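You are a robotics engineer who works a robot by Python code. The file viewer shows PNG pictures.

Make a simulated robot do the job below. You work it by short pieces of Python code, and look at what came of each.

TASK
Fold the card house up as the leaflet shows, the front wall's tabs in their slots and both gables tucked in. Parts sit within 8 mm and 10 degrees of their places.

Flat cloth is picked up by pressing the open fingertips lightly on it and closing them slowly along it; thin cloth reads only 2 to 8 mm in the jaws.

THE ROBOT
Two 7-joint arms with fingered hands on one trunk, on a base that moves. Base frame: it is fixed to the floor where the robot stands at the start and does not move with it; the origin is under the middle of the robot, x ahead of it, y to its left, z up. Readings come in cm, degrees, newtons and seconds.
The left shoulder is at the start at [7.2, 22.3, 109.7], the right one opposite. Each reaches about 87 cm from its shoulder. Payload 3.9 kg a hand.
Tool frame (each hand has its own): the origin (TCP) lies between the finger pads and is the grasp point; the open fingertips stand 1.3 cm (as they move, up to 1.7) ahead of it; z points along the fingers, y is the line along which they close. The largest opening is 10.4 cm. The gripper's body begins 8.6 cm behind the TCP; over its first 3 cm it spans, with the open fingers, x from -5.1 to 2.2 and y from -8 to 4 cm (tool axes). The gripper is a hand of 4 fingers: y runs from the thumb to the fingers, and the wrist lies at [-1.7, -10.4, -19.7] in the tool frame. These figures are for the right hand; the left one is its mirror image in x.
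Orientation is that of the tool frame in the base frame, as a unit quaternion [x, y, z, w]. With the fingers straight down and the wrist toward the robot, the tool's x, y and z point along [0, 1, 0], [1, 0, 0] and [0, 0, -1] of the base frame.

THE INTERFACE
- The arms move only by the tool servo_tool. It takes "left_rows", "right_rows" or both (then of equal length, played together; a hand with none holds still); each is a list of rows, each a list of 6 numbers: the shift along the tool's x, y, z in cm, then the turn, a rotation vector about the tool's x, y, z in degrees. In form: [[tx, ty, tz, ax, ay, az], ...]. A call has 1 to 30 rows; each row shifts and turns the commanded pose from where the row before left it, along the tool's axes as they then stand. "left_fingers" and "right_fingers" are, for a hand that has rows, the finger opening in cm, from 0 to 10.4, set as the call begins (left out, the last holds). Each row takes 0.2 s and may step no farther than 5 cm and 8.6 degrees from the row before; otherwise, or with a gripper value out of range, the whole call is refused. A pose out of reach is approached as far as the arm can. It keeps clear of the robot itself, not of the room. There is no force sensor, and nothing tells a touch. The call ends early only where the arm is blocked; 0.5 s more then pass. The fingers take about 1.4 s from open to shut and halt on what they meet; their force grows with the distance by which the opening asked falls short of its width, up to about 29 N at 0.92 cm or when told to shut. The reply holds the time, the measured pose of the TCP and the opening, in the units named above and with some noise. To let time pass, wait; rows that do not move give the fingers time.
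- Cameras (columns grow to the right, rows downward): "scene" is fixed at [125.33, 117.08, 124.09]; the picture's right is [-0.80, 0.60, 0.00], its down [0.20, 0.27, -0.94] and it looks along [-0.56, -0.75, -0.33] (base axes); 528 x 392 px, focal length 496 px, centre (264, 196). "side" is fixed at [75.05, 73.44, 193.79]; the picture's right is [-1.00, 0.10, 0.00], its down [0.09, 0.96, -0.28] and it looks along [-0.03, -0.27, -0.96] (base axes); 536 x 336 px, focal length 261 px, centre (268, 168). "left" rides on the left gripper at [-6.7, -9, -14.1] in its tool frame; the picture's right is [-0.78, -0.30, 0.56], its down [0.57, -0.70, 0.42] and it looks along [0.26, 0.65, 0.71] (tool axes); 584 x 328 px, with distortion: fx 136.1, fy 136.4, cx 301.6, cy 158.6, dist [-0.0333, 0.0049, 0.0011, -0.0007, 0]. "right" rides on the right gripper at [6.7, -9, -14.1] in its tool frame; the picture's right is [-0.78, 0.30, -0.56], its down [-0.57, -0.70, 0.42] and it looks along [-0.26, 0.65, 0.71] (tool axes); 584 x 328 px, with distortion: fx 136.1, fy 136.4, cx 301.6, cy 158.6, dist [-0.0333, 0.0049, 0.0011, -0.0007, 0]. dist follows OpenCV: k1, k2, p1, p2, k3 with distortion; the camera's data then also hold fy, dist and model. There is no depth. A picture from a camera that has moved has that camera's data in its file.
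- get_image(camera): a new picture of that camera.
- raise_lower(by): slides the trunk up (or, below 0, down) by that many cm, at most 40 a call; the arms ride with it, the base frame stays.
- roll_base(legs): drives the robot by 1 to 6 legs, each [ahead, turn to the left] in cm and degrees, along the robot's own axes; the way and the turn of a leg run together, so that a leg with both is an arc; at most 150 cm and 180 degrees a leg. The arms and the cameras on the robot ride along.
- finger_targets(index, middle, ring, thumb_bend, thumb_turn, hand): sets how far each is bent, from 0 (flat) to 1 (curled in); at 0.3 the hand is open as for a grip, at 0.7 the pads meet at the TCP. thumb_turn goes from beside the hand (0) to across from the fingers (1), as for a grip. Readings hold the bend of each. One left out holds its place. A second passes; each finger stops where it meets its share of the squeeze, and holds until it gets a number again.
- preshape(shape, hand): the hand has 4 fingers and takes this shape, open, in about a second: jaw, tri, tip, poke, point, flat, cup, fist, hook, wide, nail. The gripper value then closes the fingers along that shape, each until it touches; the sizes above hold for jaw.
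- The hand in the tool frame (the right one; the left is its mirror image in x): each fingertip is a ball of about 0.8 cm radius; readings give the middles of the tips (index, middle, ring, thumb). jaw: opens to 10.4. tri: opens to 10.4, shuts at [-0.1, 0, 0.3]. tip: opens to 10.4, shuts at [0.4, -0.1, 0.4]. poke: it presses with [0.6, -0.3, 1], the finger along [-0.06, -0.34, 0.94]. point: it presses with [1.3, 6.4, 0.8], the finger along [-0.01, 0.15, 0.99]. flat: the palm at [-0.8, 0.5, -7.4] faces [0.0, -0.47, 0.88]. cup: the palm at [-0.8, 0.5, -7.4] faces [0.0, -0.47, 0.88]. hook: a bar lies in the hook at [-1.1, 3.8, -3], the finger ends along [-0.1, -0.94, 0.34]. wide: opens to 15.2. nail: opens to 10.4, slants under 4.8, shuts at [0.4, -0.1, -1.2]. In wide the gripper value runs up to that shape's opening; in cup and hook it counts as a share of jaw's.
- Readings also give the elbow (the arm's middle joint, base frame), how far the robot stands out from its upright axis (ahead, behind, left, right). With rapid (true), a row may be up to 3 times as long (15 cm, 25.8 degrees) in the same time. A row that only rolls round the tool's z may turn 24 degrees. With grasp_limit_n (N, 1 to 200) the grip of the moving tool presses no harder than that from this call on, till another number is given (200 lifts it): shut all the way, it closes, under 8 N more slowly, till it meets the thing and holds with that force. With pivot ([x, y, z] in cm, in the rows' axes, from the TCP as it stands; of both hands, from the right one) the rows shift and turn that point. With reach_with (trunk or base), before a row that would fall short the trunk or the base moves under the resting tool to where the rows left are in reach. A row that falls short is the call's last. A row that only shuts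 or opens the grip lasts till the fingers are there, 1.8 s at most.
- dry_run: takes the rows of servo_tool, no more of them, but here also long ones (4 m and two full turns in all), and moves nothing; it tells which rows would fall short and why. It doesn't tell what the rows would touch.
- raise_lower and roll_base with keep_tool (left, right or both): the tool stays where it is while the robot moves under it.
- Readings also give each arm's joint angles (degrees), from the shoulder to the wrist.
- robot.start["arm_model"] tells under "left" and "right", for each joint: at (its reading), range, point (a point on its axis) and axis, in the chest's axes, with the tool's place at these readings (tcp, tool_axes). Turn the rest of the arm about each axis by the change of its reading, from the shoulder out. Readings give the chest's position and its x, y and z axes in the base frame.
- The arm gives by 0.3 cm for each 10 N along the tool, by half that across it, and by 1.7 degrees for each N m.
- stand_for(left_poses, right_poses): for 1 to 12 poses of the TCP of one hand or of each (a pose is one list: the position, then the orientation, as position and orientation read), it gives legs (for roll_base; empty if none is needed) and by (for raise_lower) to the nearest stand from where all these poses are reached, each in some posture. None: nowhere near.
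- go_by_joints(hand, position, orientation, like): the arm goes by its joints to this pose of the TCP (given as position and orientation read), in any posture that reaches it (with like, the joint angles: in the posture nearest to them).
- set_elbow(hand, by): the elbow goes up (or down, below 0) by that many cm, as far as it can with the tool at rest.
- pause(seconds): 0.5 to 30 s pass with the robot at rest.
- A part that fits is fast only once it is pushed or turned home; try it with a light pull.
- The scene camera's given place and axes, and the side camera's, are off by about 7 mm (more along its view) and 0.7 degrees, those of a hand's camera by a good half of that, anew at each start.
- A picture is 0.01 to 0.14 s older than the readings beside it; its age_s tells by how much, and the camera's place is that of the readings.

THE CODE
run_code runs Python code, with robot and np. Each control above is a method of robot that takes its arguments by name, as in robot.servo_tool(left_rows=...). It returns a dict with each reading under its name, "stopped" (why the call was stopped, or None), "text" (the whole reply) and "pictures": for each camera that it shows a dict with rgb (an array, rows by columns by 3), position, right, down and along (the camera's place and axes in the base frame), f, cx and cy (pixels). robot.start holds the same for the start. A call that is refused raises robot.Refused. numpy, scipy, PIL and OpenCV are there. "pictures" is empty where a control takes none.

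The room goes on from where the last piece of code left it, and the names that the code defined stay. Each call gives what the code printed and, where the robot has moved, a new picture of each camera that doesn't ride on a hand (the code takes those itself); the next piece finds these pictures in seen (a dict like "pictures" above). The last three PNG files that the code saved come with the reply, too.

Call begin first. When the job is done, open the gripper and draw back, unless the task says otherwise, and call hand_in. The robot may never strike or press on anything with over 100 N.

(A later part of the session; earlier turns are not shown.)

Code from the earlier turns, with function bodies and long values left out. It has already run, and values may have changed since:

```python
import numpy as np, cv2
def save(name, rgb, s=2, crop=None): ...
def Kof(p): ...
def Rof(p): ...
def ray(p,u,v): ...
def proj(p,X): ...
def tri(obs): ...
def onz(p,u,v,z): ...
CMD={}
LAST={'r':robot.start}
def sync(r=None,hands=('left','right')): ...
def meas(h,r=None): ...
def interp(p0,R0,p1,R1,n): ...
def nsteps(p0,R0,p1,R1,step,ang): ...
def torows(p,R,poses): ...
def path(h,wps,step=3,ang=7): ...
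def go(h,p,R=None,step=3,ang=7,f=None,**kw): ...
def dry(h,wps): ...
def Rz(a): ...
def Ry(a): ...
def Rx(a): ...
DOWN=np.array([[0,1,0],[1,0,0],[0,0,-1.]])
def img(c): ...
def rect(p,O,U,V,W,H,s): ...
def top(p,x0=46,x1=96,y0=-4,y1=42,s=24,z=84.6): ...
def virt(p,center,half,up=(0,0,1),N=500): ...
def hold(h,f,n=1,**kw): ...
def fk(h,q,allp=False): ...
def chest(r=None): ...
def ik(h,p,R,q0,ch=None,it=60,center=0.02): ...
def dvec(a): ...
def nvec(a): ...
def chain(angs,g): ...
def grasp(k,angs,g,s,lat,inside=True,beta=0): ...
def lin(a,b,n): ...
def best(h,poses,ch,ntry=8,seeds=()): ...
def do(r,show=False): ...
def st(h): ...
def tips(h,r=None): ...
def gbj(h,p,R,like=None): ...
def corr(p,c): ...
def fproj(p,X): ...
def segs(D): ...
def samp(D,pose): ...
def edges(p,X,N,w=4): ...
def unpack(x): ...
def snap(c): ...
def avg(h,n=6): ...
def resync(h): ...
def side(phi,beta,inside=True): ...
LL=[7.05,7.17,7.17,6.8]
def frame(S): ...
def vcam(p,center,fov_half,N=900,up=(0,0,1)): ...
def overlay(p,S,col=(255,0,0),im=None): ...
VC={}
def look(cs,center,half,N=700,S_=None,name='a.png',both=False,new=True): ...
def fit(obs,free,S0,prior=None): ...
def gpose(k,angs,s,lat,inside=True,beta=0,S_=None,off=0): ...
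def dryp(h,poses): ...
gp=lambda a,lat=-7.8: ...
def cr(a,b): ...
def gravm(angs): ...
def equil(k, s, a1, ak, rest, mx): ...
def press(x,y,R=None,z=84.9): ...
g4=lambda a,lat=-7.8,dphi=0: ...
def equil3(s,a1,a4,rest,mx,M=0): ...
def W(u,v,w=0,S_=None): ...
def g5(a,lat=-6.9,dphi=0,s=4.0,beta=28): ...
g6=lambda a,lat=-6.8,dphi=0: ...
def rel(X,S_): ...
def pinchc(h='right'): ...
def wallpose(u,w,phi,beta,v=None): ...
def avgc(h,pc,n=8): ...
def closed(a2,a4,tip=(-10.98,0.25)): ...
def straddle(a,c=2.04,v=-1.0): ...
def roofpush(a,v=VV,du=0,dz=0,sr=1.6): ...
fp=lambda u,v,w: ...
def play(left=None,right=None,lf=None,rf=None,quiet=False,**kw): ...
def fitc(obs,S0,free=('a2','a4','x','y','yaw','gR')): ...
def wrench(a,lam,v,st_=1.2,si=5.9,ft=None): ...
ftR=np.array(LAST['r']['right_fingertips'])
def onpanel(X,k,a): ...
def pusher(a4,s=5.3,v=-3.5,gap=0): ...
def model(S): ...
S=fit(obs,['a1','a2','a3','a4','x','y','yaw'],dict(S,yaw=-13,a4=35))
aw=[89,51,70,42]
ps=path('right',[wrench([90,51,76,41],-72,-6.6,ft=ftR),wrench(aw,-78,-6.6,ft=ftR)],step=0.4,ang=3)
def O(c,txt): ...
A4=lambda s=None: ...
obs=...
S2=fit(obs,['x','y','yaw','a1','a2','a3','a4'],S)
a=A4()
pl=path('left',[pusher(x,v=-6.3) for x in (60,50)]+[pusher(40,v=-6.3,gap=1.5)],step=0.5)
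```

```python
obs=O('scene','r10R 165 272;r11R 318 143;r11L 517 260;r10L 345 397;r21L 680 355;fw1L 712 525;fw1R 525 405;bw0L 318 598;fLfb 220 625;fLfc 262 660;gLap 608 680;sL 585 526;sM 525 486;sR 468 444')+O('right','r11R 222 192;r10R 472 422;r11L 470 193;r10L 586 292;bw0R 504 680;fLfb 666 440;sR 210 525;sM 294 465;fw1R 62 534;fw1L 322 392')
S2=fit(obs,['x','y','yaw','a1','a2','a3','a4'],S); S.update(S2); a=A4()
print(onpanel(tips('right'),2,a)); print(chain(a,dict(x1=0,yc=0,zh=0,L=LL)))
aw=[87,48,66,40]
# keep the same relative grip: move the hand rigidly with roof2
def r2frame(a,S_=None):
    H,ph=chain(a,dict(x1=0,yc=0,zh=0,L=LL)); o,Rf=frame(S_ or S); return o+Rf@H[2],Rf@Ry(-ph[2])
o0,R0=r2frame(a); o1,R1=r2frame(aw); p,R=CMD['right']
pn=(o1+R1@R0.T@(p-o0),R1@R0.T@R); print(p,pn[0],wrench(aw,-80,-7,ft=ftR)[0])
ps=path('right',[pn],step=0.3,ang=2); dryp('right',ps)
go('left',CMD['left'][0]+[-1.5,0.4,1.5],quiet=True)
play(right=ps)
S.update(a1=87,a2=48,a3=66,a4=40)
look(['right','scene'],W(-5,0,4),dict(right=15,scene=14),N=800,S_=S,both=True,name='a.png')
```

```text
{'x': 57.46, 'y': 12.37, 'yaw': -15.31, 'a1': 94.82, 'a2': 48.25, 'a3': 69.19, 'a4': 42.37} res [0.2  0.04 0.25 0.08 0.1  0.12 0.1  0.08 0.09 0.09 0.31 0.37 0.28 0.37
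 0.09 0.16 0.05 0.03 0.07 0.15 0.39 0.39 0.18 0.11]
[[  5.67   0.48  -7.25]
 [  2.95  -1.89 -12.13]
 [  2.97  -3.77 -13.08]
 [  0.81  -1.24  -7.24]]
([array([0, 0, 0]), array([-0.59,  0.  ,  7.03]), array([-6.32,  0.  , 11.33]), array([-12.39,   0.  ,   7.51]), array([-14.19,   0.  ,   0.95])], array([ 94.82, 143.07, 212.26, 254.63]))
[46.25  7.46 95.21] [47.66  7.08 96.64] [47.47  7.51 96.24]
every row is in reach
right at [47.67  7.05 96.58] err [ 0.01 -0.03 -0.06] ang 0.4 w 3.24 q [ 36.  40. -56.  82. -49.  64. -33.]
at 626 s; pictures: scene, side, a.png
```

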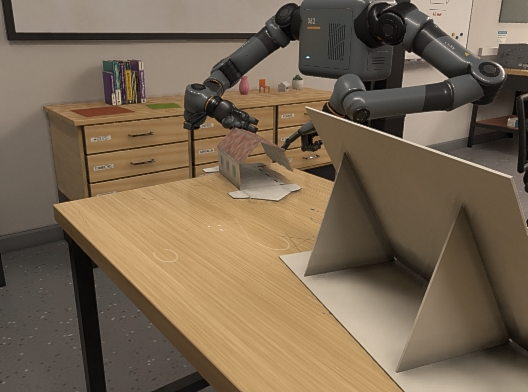

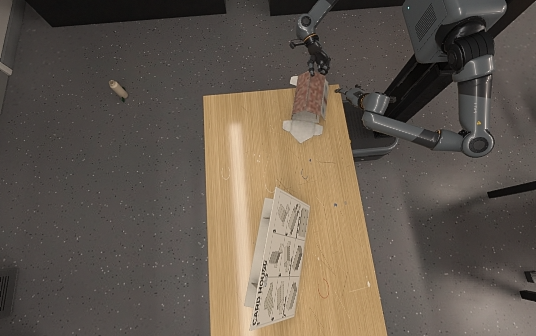

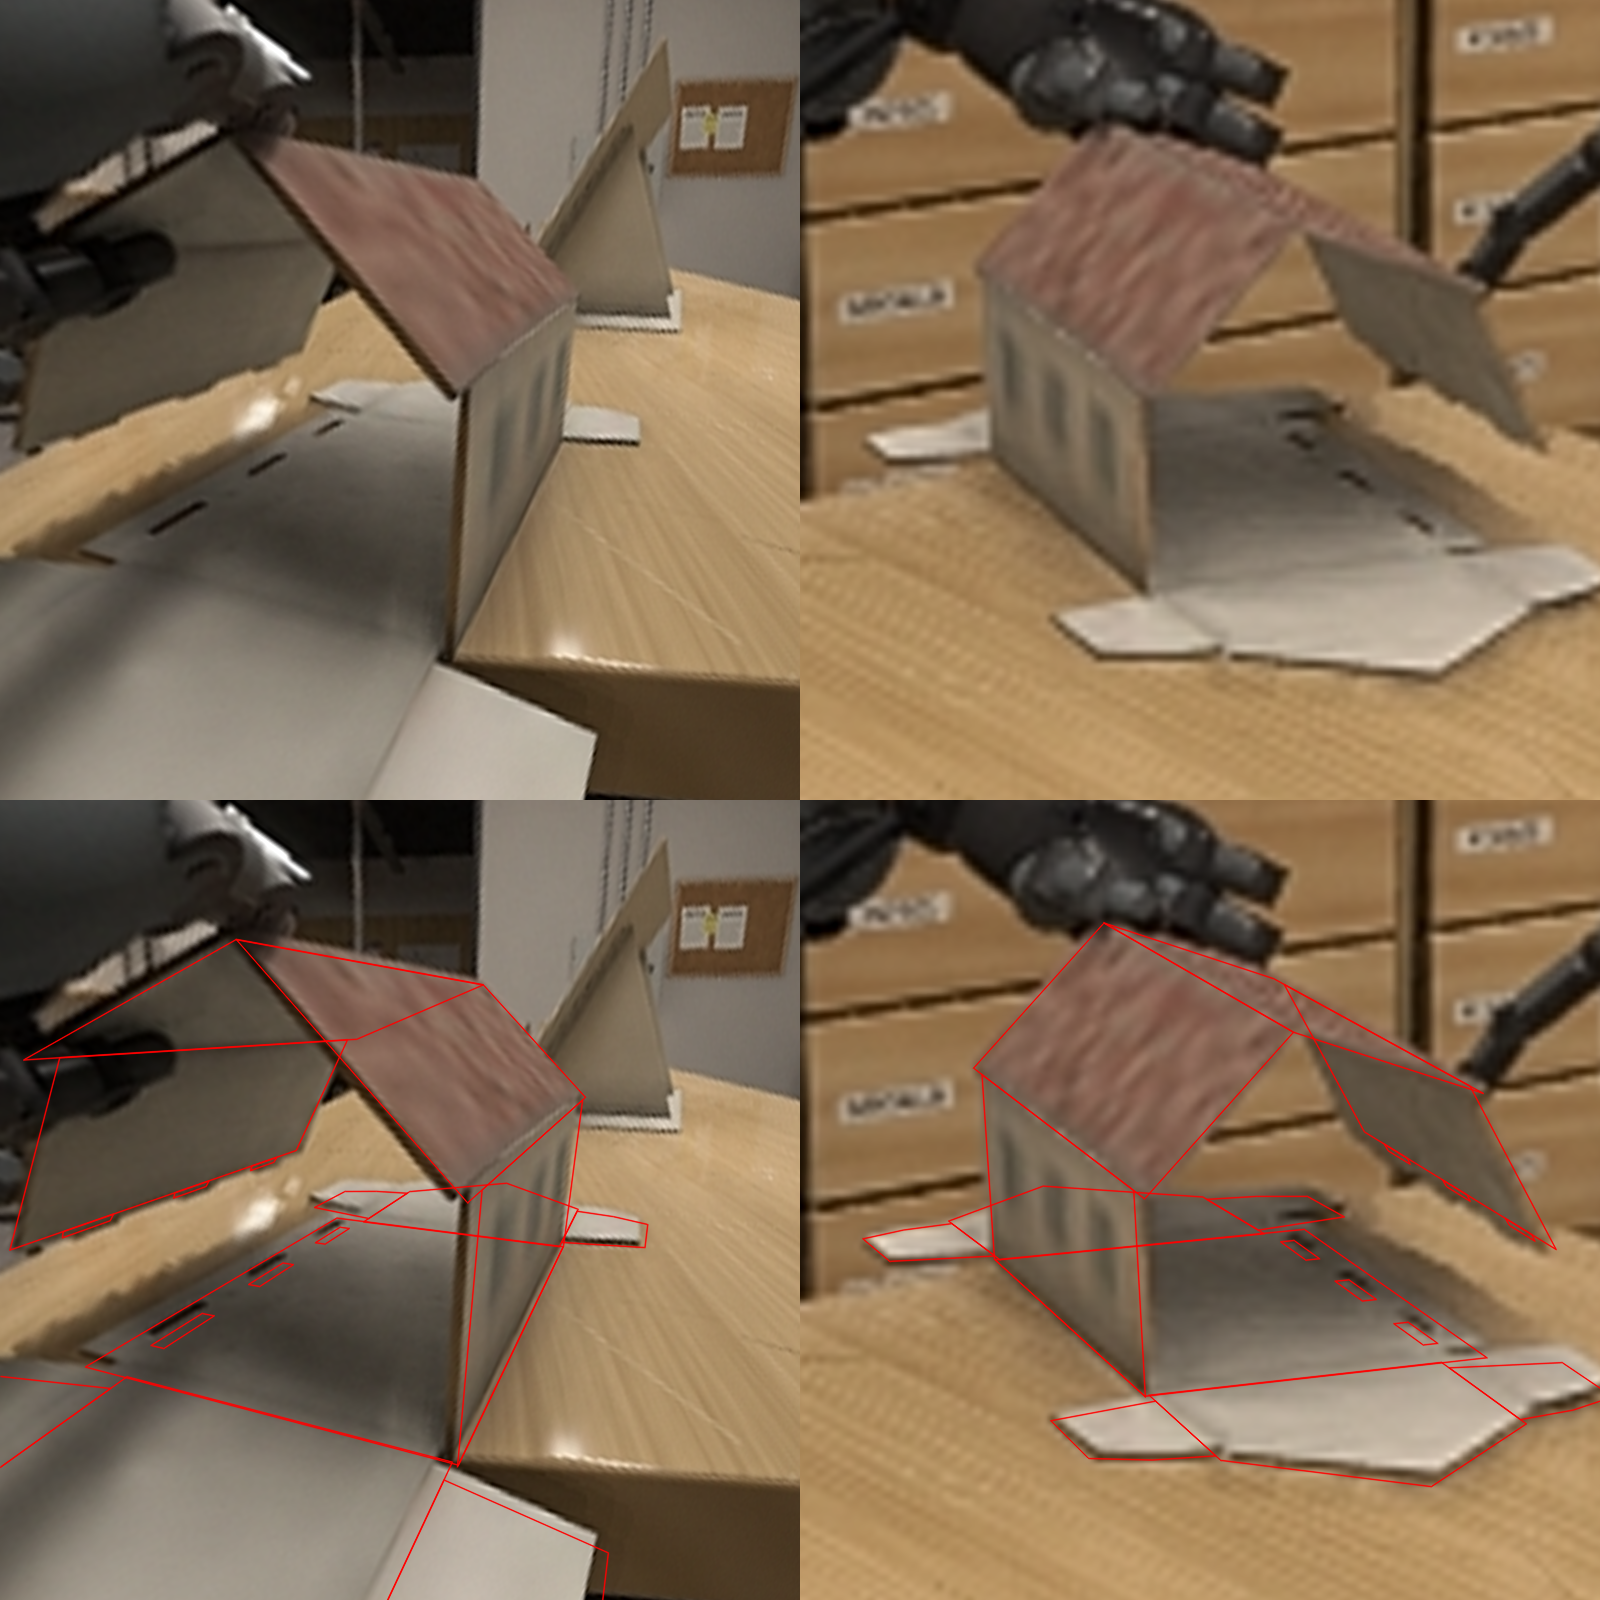

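```python
a=[87,48,67,40]
pl=path('left',[pusher(41,v=-6.8,gap=2.5),pusher(41,v=-6.8,gap=0.5)]+[pusher(x,v=-6.8) for x in (50,60,72)],step=0.7)
if dryp('left',pl): play(left=pl)
S['a3']=67;S['a4']=72
look(['right','scene'],W(-5,0,4),dict(right=15,scene=14),N=800,S_=S,both=True,name='a.png')
```

```text
every row is in reach
left at [37.89 16.09 87.66] err [-0.02  0.19 -0.15] ang 0.3 w 6.07 q [  -4.   56.  -17.  116. -102.   62.  130.]
at 629 s; pictures: scene, side, a.png
```

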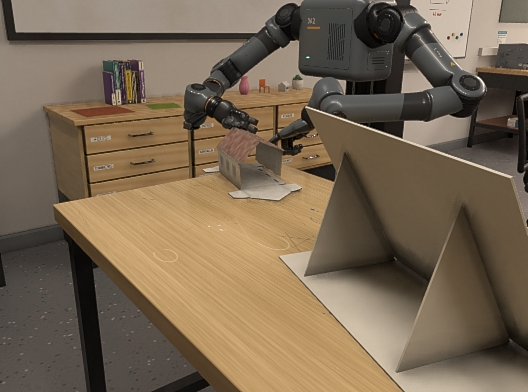

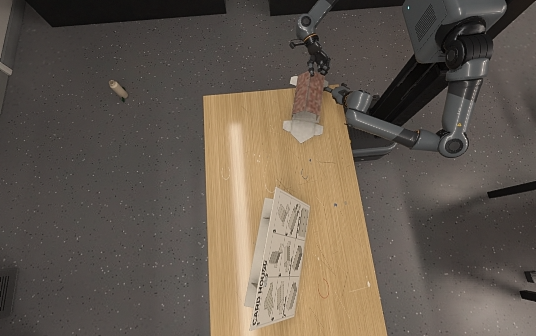

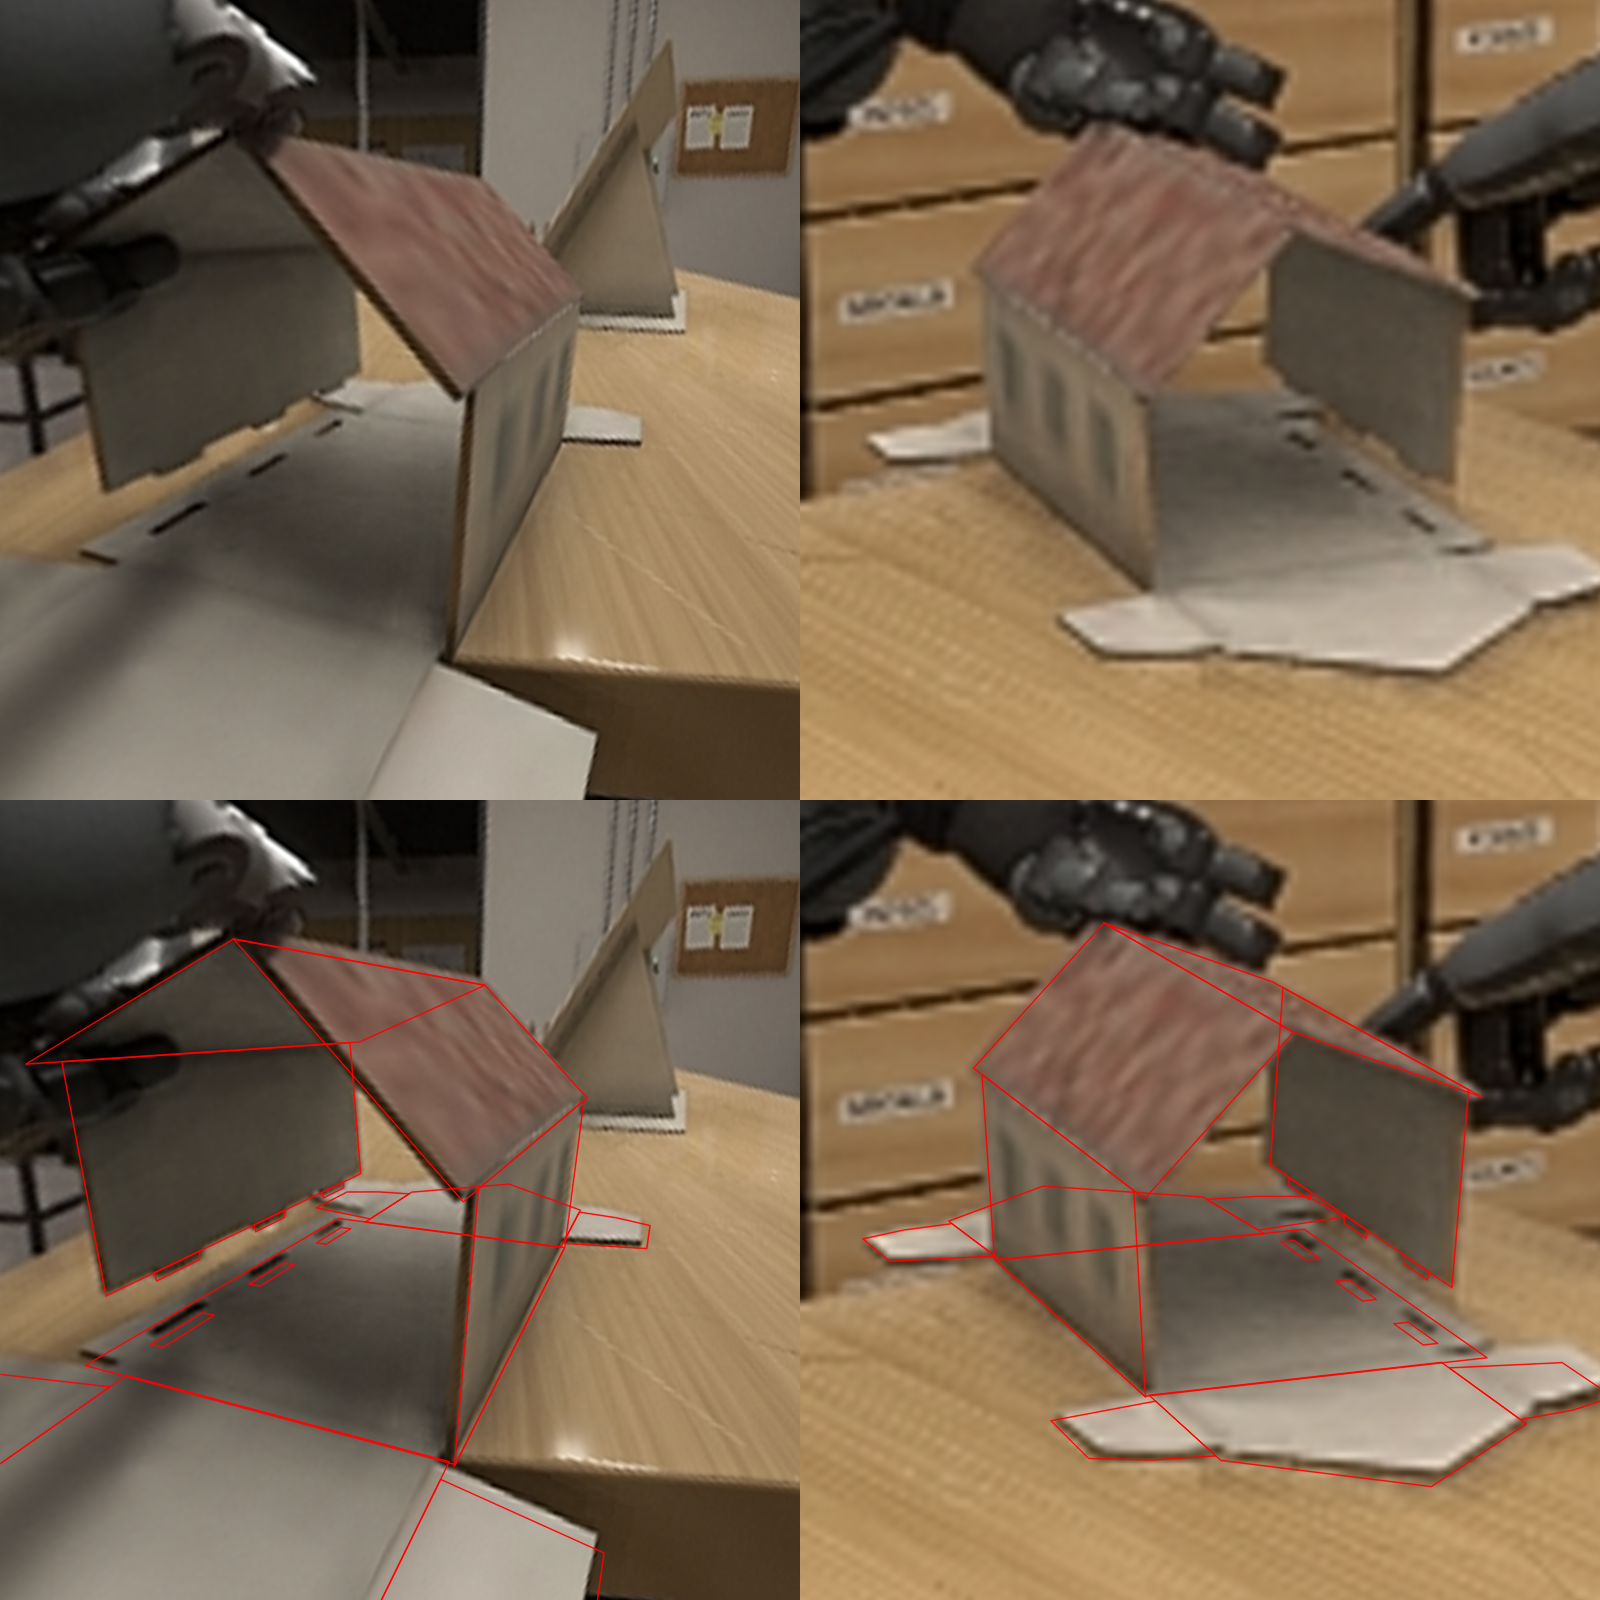

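```python
pl=path('left',[pusher(x,v=-6.8) for x in (78,84)],step=0.4); play(left=pl)
S['a4']=84
look(['right','scene'],W(-5,0,4),dict(right=15,scene=14),N=700,S_=S,both=False,name='b.png')
pl=path('left',[pusher(x,v=-6.8) for x in (72,60,50)]+[pusher(42,v=-6.8,gap=2)],step=0.5); play(left=pl)
S['a4']=50
look(['right','scene'],W(-5,0,4),dict(right=15,scene=14),N=800,S_=S,both=True,name='a.png')
```

```text
left at [38.91 15.86 87.81] err [-0.08  0.26 -0.01] ang 0.3 w 6.07 q [  -2.   55.  -18.  114. -102.   63.  130.]
left at [33.49 17.18 89.54] err [-0.17  0.12 -0.14] ang 0.4 w 6.07 q [-15.  61. -10. 124. -99.  60. 130.]
at 633 s; pictures: scene, side, b.png, a.png
```

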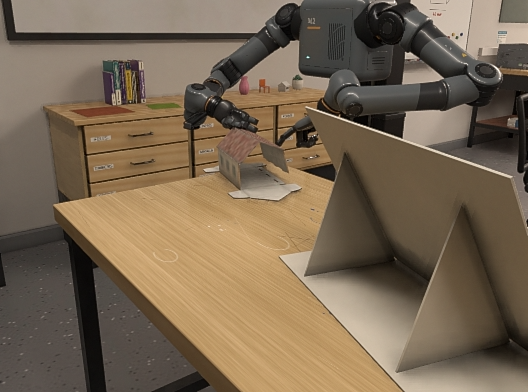

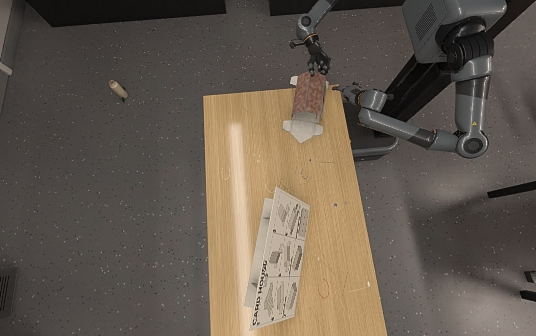

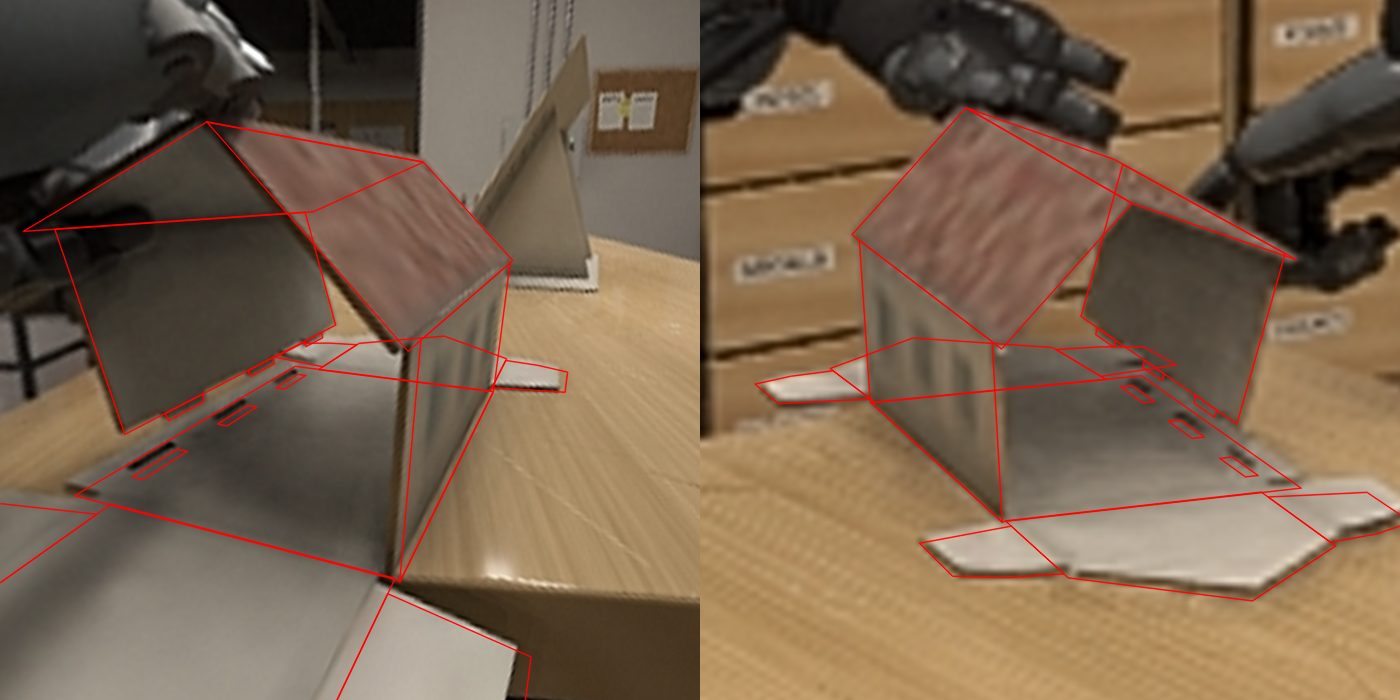

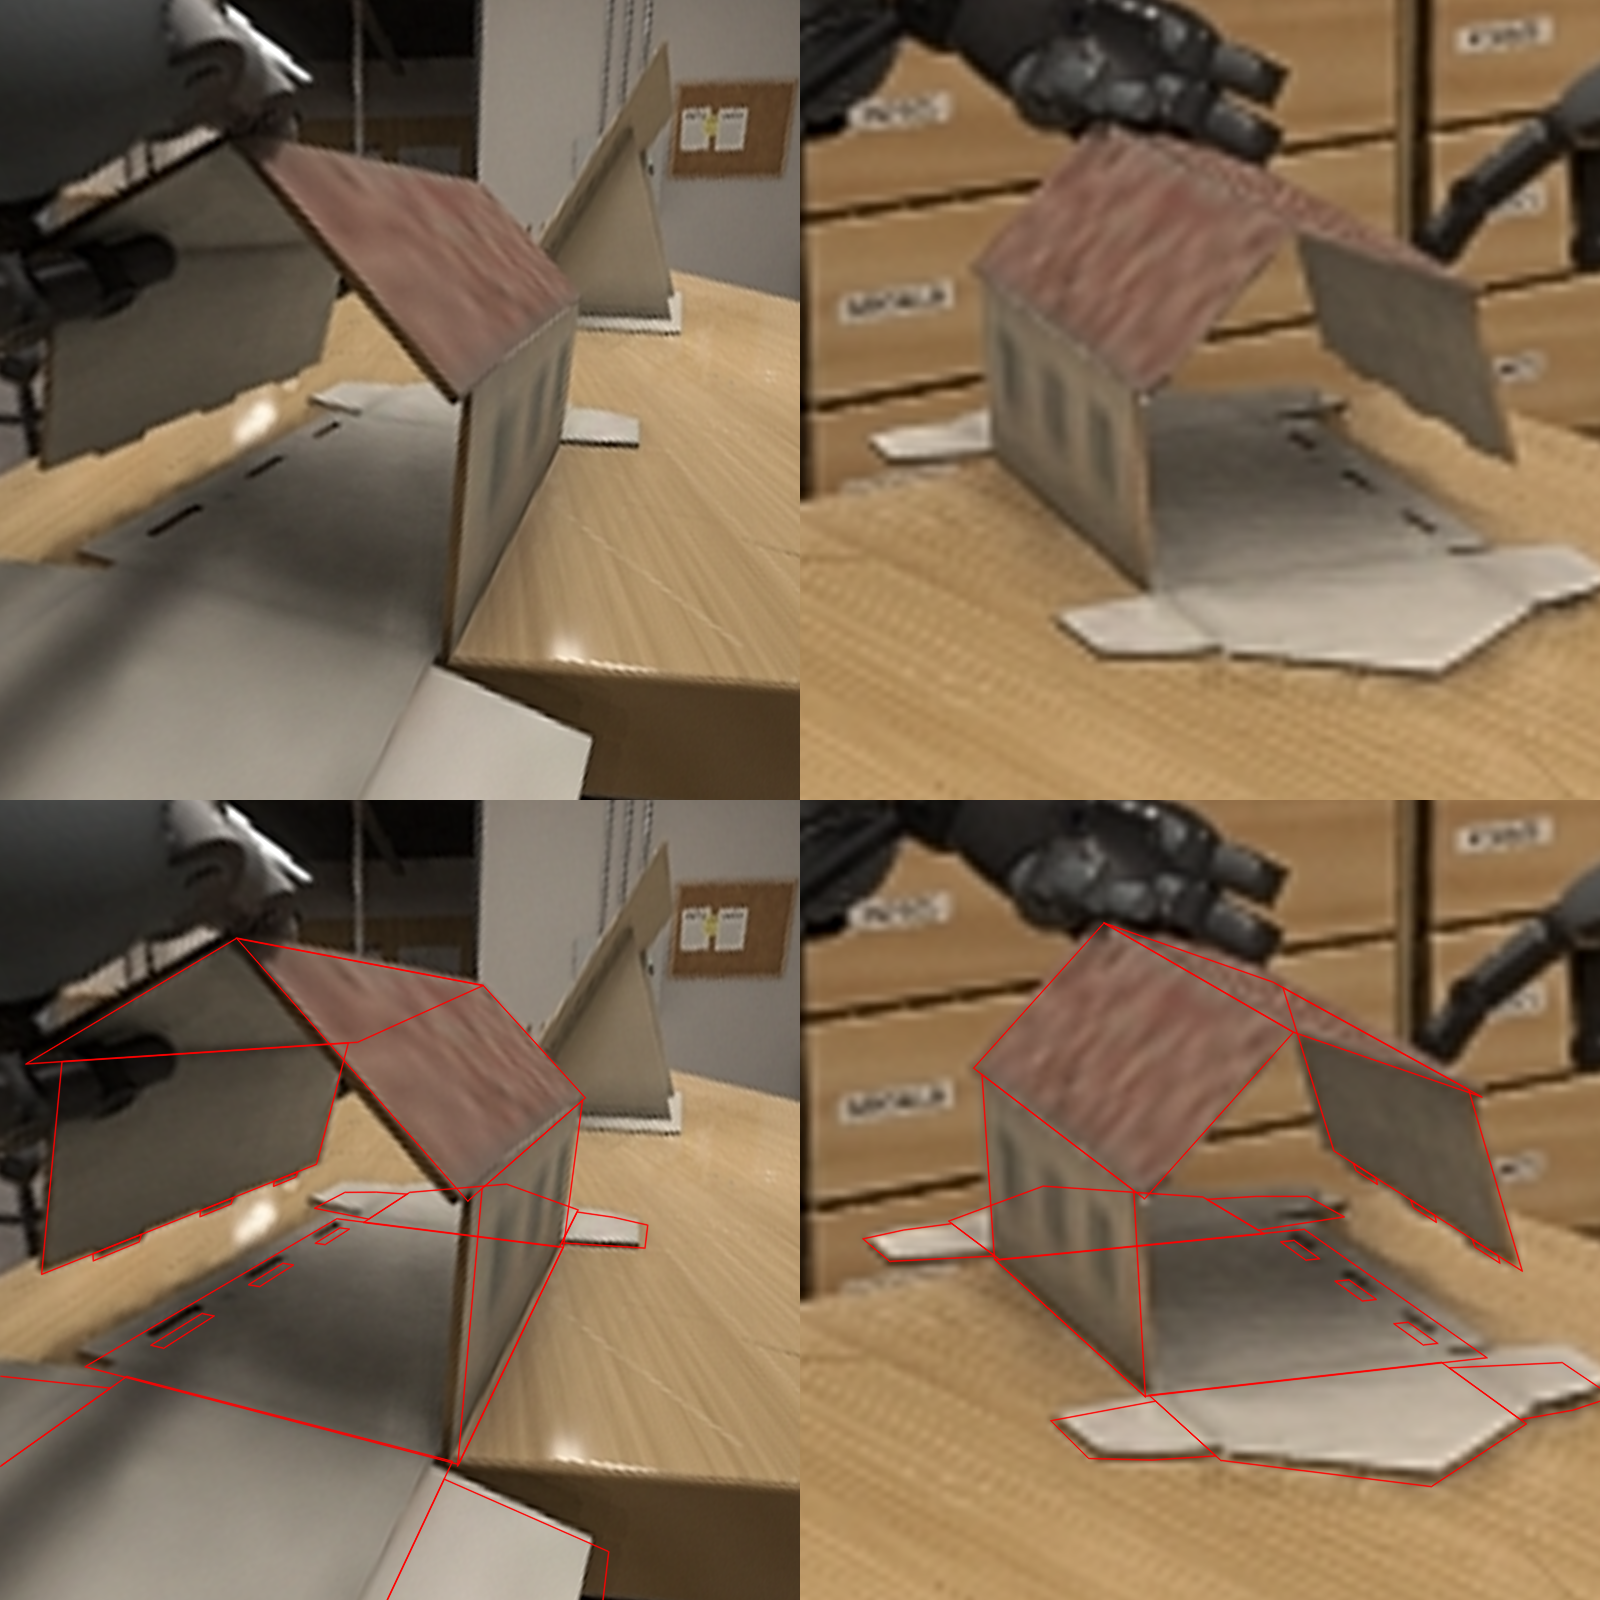

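```python
go('left',CMD['left'][0]+[-3,4,4],quiet=True)
S['x']-=0.15
a0=[87,48,67,51]; p,R=CMD['right']; o0,R0=r2frame(a0); G=(R0.T@(p-o0),R0.T@R)
def gr(a): o1,R1=r2frame(a); return o1+R1@G[0],R1@G[1]
a1_=[88,47,82,51]; print(chain(a1_,dict(x1=0,yc=0,zh=0,L=LL)))
ps=path('right',[gr([87.5,47.5,74,51]),gr(a1_)],step=0.3,ang=2)
if dryp('right',ps): play(right=ps)
S.update(zip(('a1','a2','a3','a4'),a1_))
look(['right','scene'],W(-6,0,4),dict(right=14,scene=13),N=800,S_=S,both=True,name='a.png')
```

```text
([array([0, 0, 0]), array([0.25, 0.  , 7.05]), array([-4.82,  0.  , 12.12]), array([-10.55,   0.  ,   7.8 ]), array([-10.79,   0.  ,   1.  ])], array([ 88, 135, 217, 268]))
every row is in reach
right at [47.78  7.09 95.8 ] err [ 0.01  0.04 -0.03] ang 0.3 w 3.46 q [ 36.  42. -57.  87. -58.  57. -37.]
at 636 s; pictures: scene, side, a.png
```

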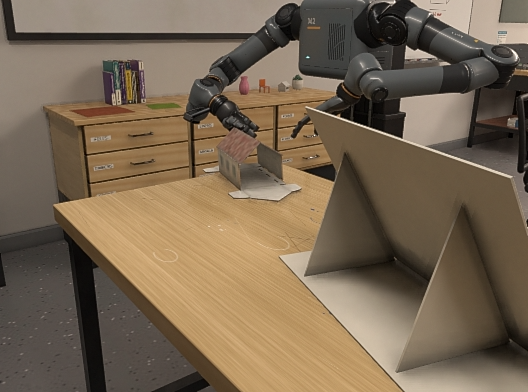

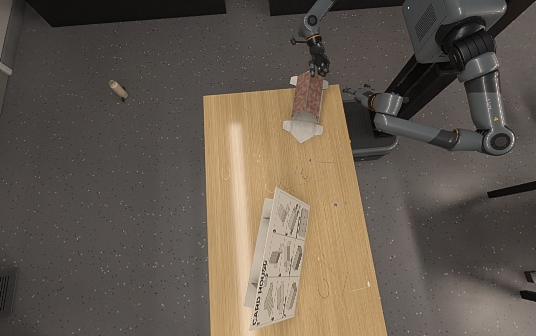

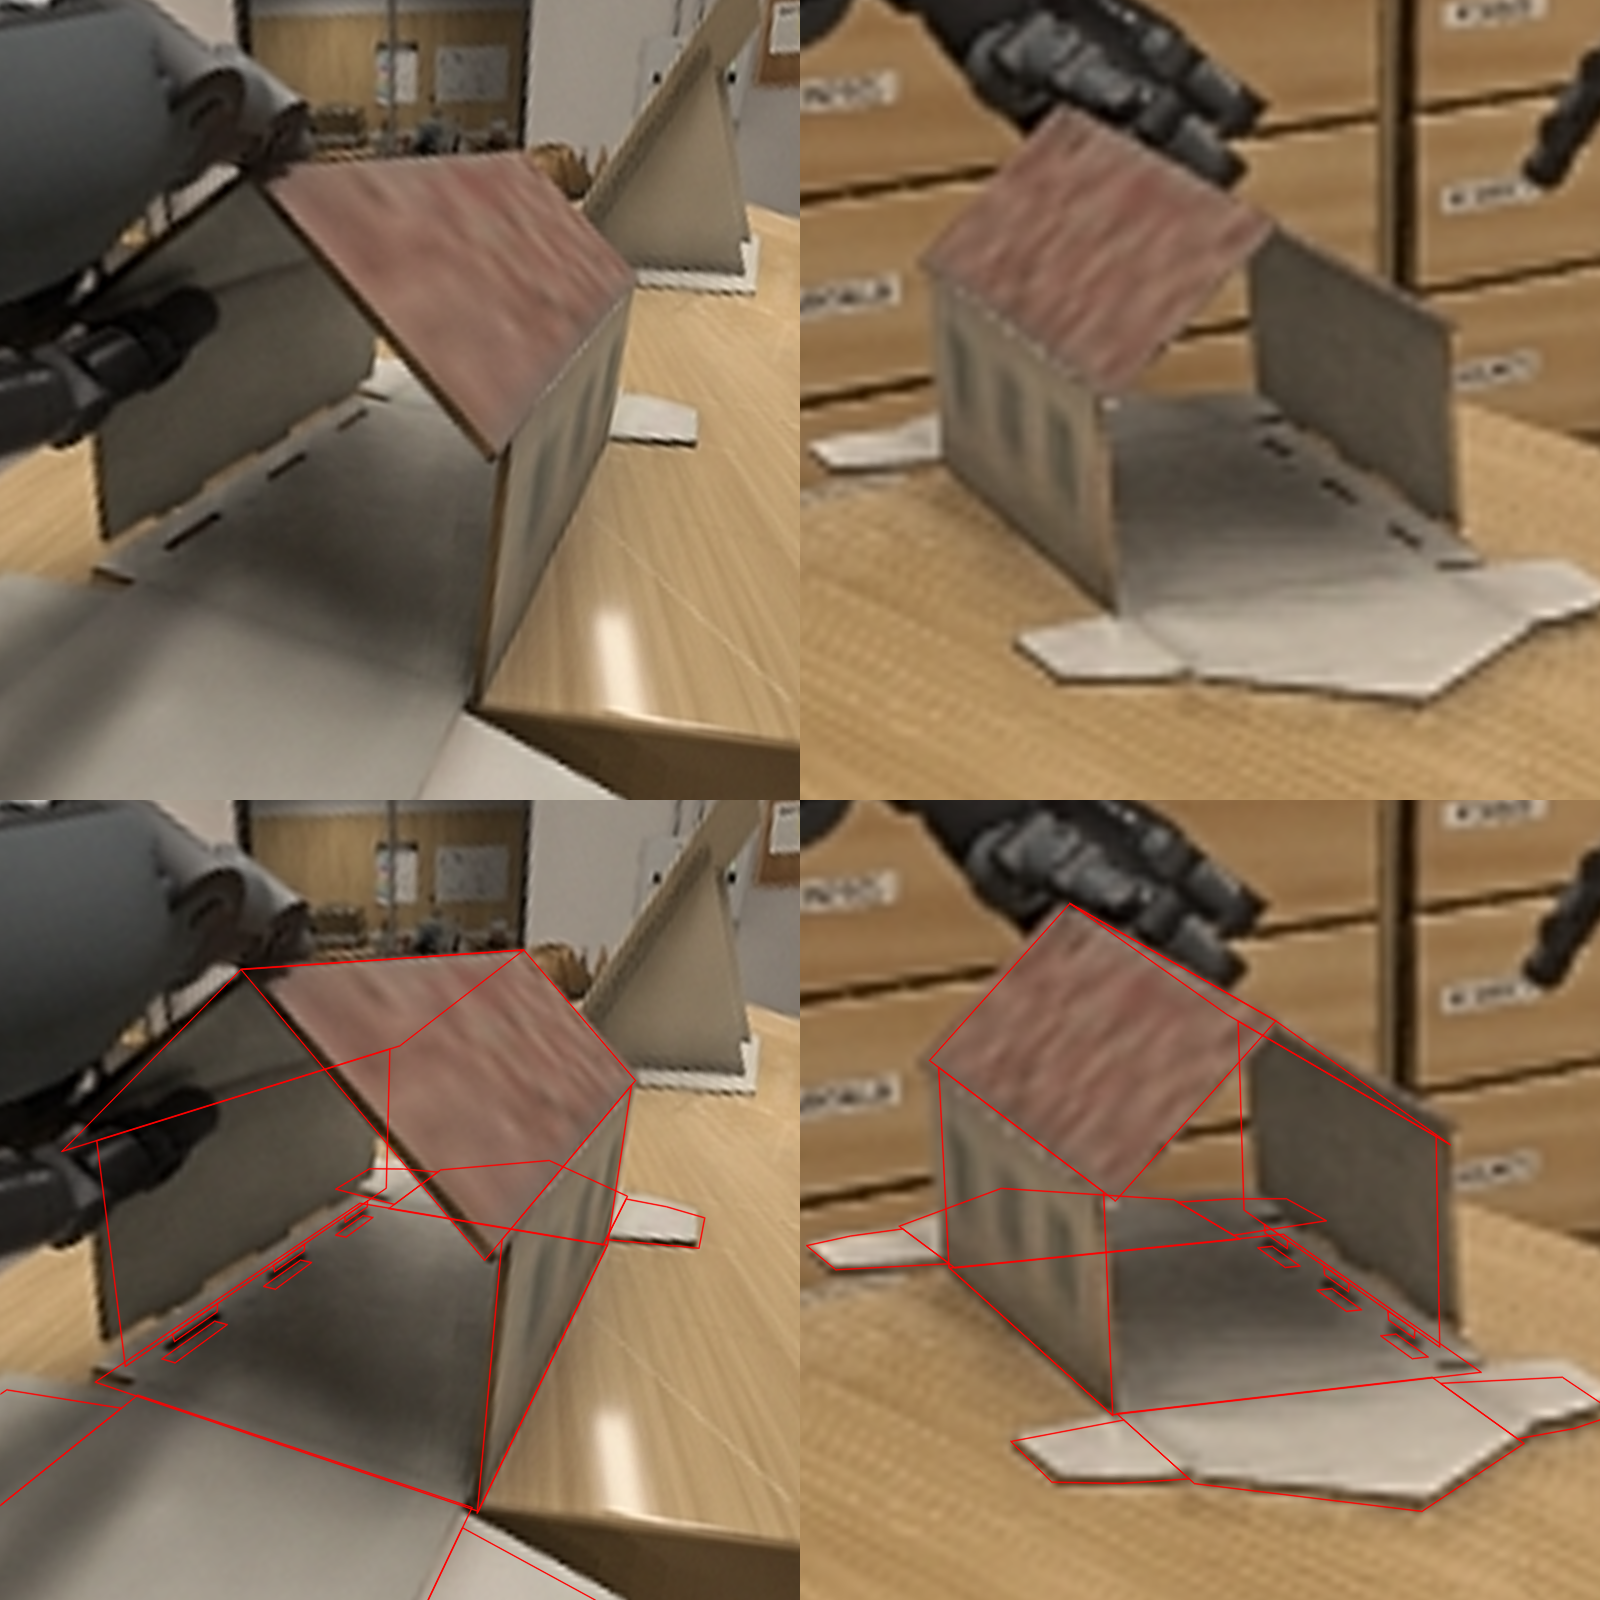

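```python
af=[88,49,81,51]
ps=path('right',[wrench([88,48,81,51],-68,-7.1,ft=ftR),wrench(af,-54,-7.2,ft=ftR)],step=0.3,ang=2.5)
if dryp('right',ps): play(right=ps)
S.update(zip(('a1','a2','a3','a4'),af))
look(['right','scene'],W(-6,0,4),dict(right=14,scene=13),N=800,S_=S,both=True,name='a.png')
```

```text
every row is in reach
right at [47.2   7.26 94.76] err [-0.13 -0.05 -0.06] ang 0.4 w 3.46 q [ 36.  48. -60.  99. -79.  38. -39.]
at 639 s; pictures: scene, side, a.png
```

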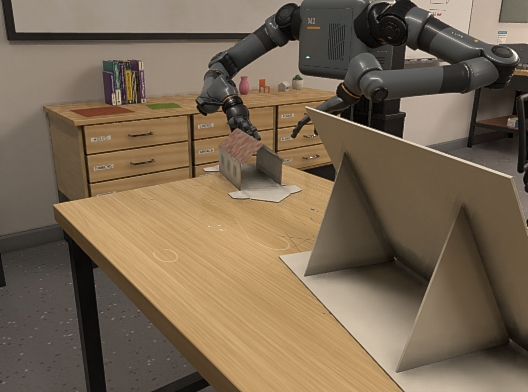

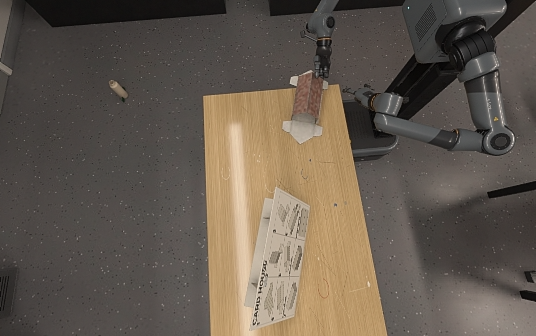

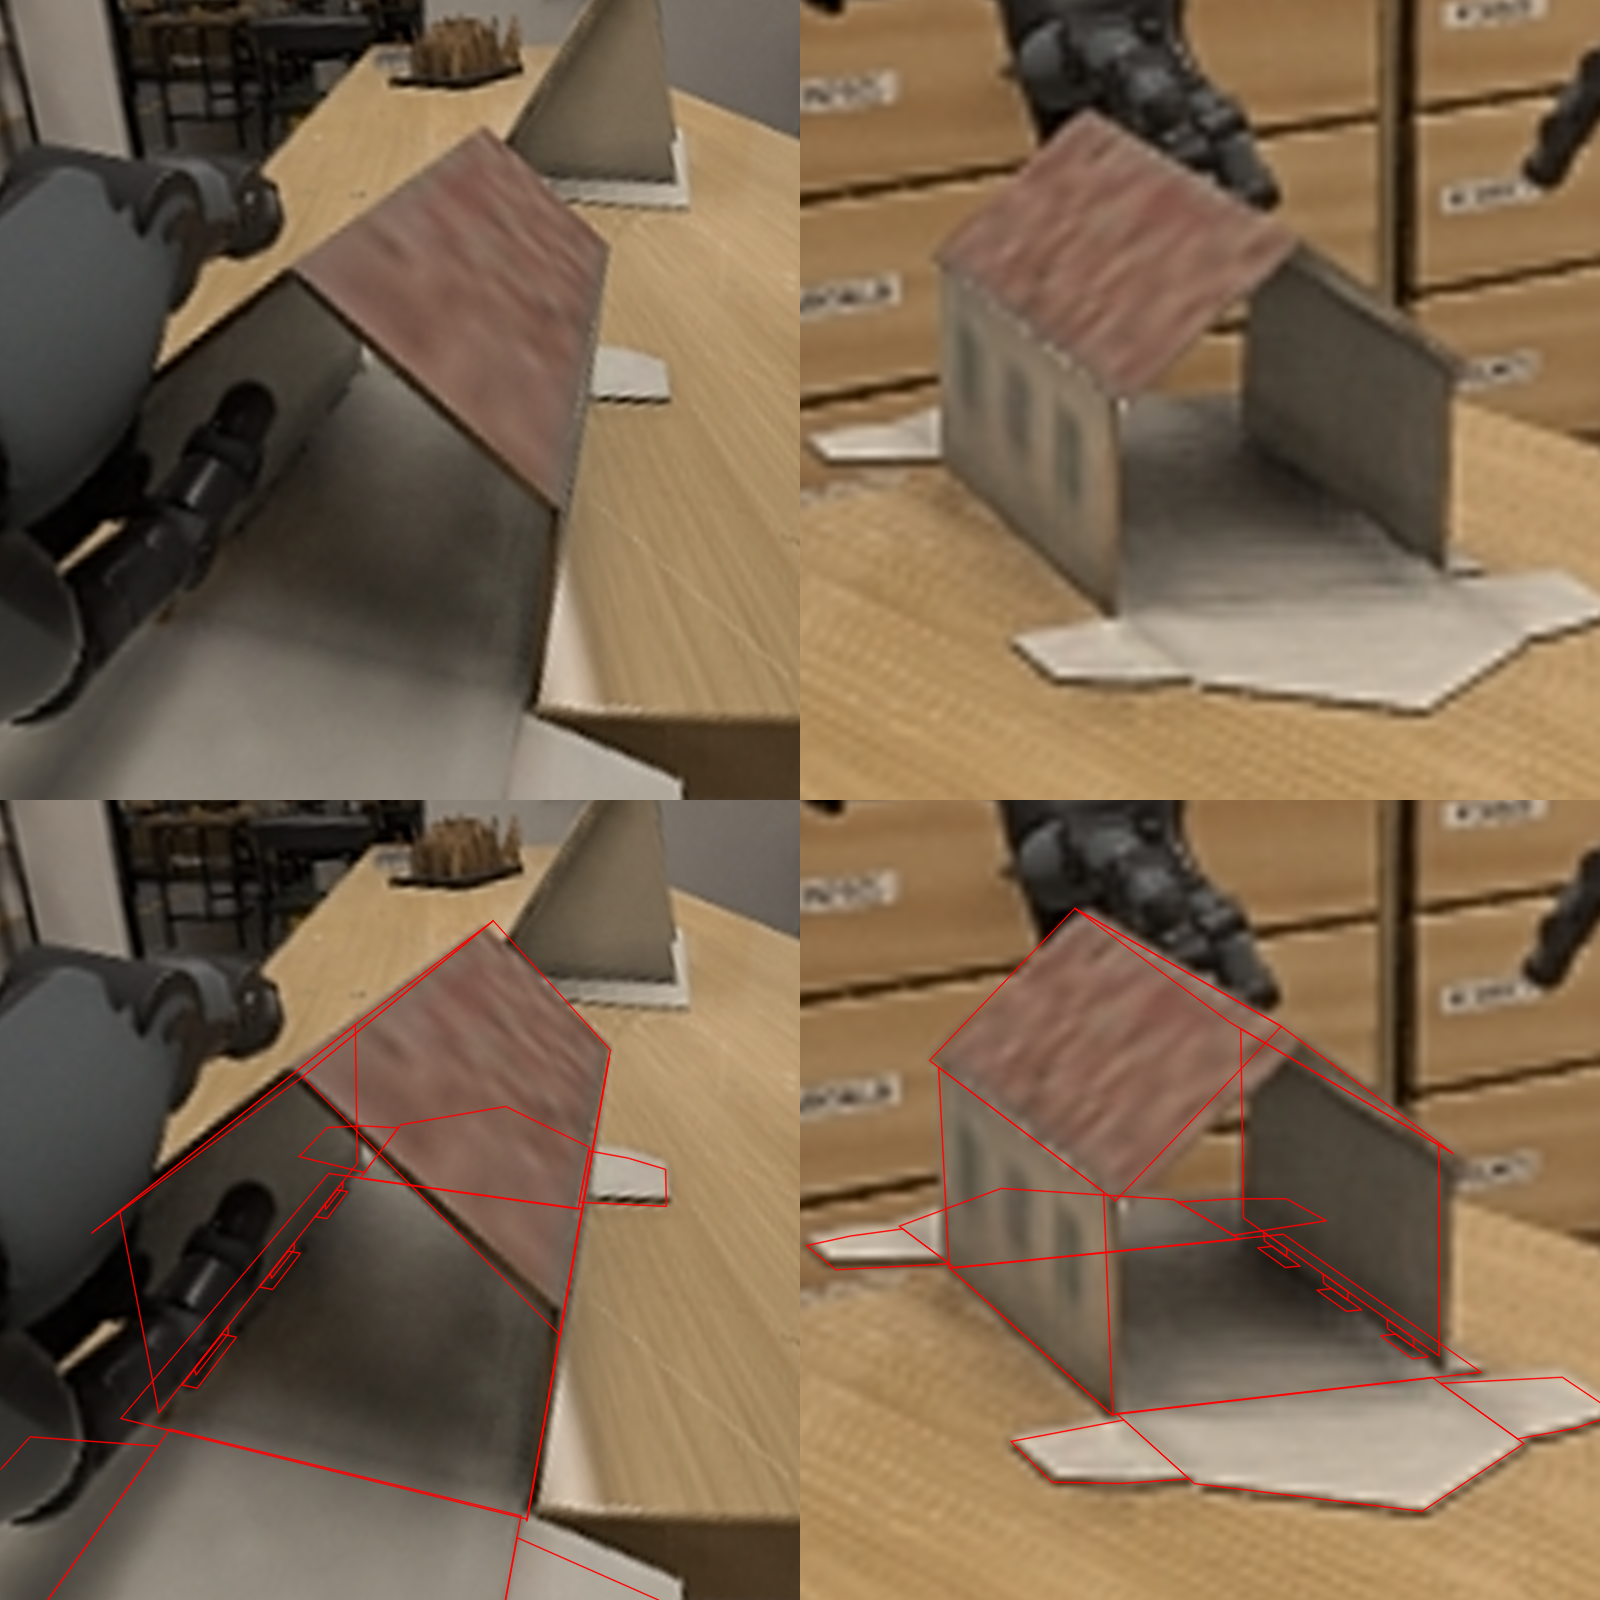

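```python
ps=path('right',[wrench(af,-54,-13.5,ft=ftR)],step=1.0)
play(right=ps)
look(['right','scene'],W(-6,0,4),dict(right=12,scene=13),N=800,S_=None,both=False,name='a.png')
VA=dict(VC)
look(['right','left'],W(-11,0,1),dict(right=7,left=13),N=800,S_=None,both=False,name='b.png')
VC.update(right=VA['right'])
```

```text
right at [45.55  1.15 94.97] err [-0.11 -0.08  0.15] ang 0.4 w 3.46 q [ 28.  58. -55. 105. -73.  40. -47.]
at 641 s; pictures: scene, side, a.png, b.png
```

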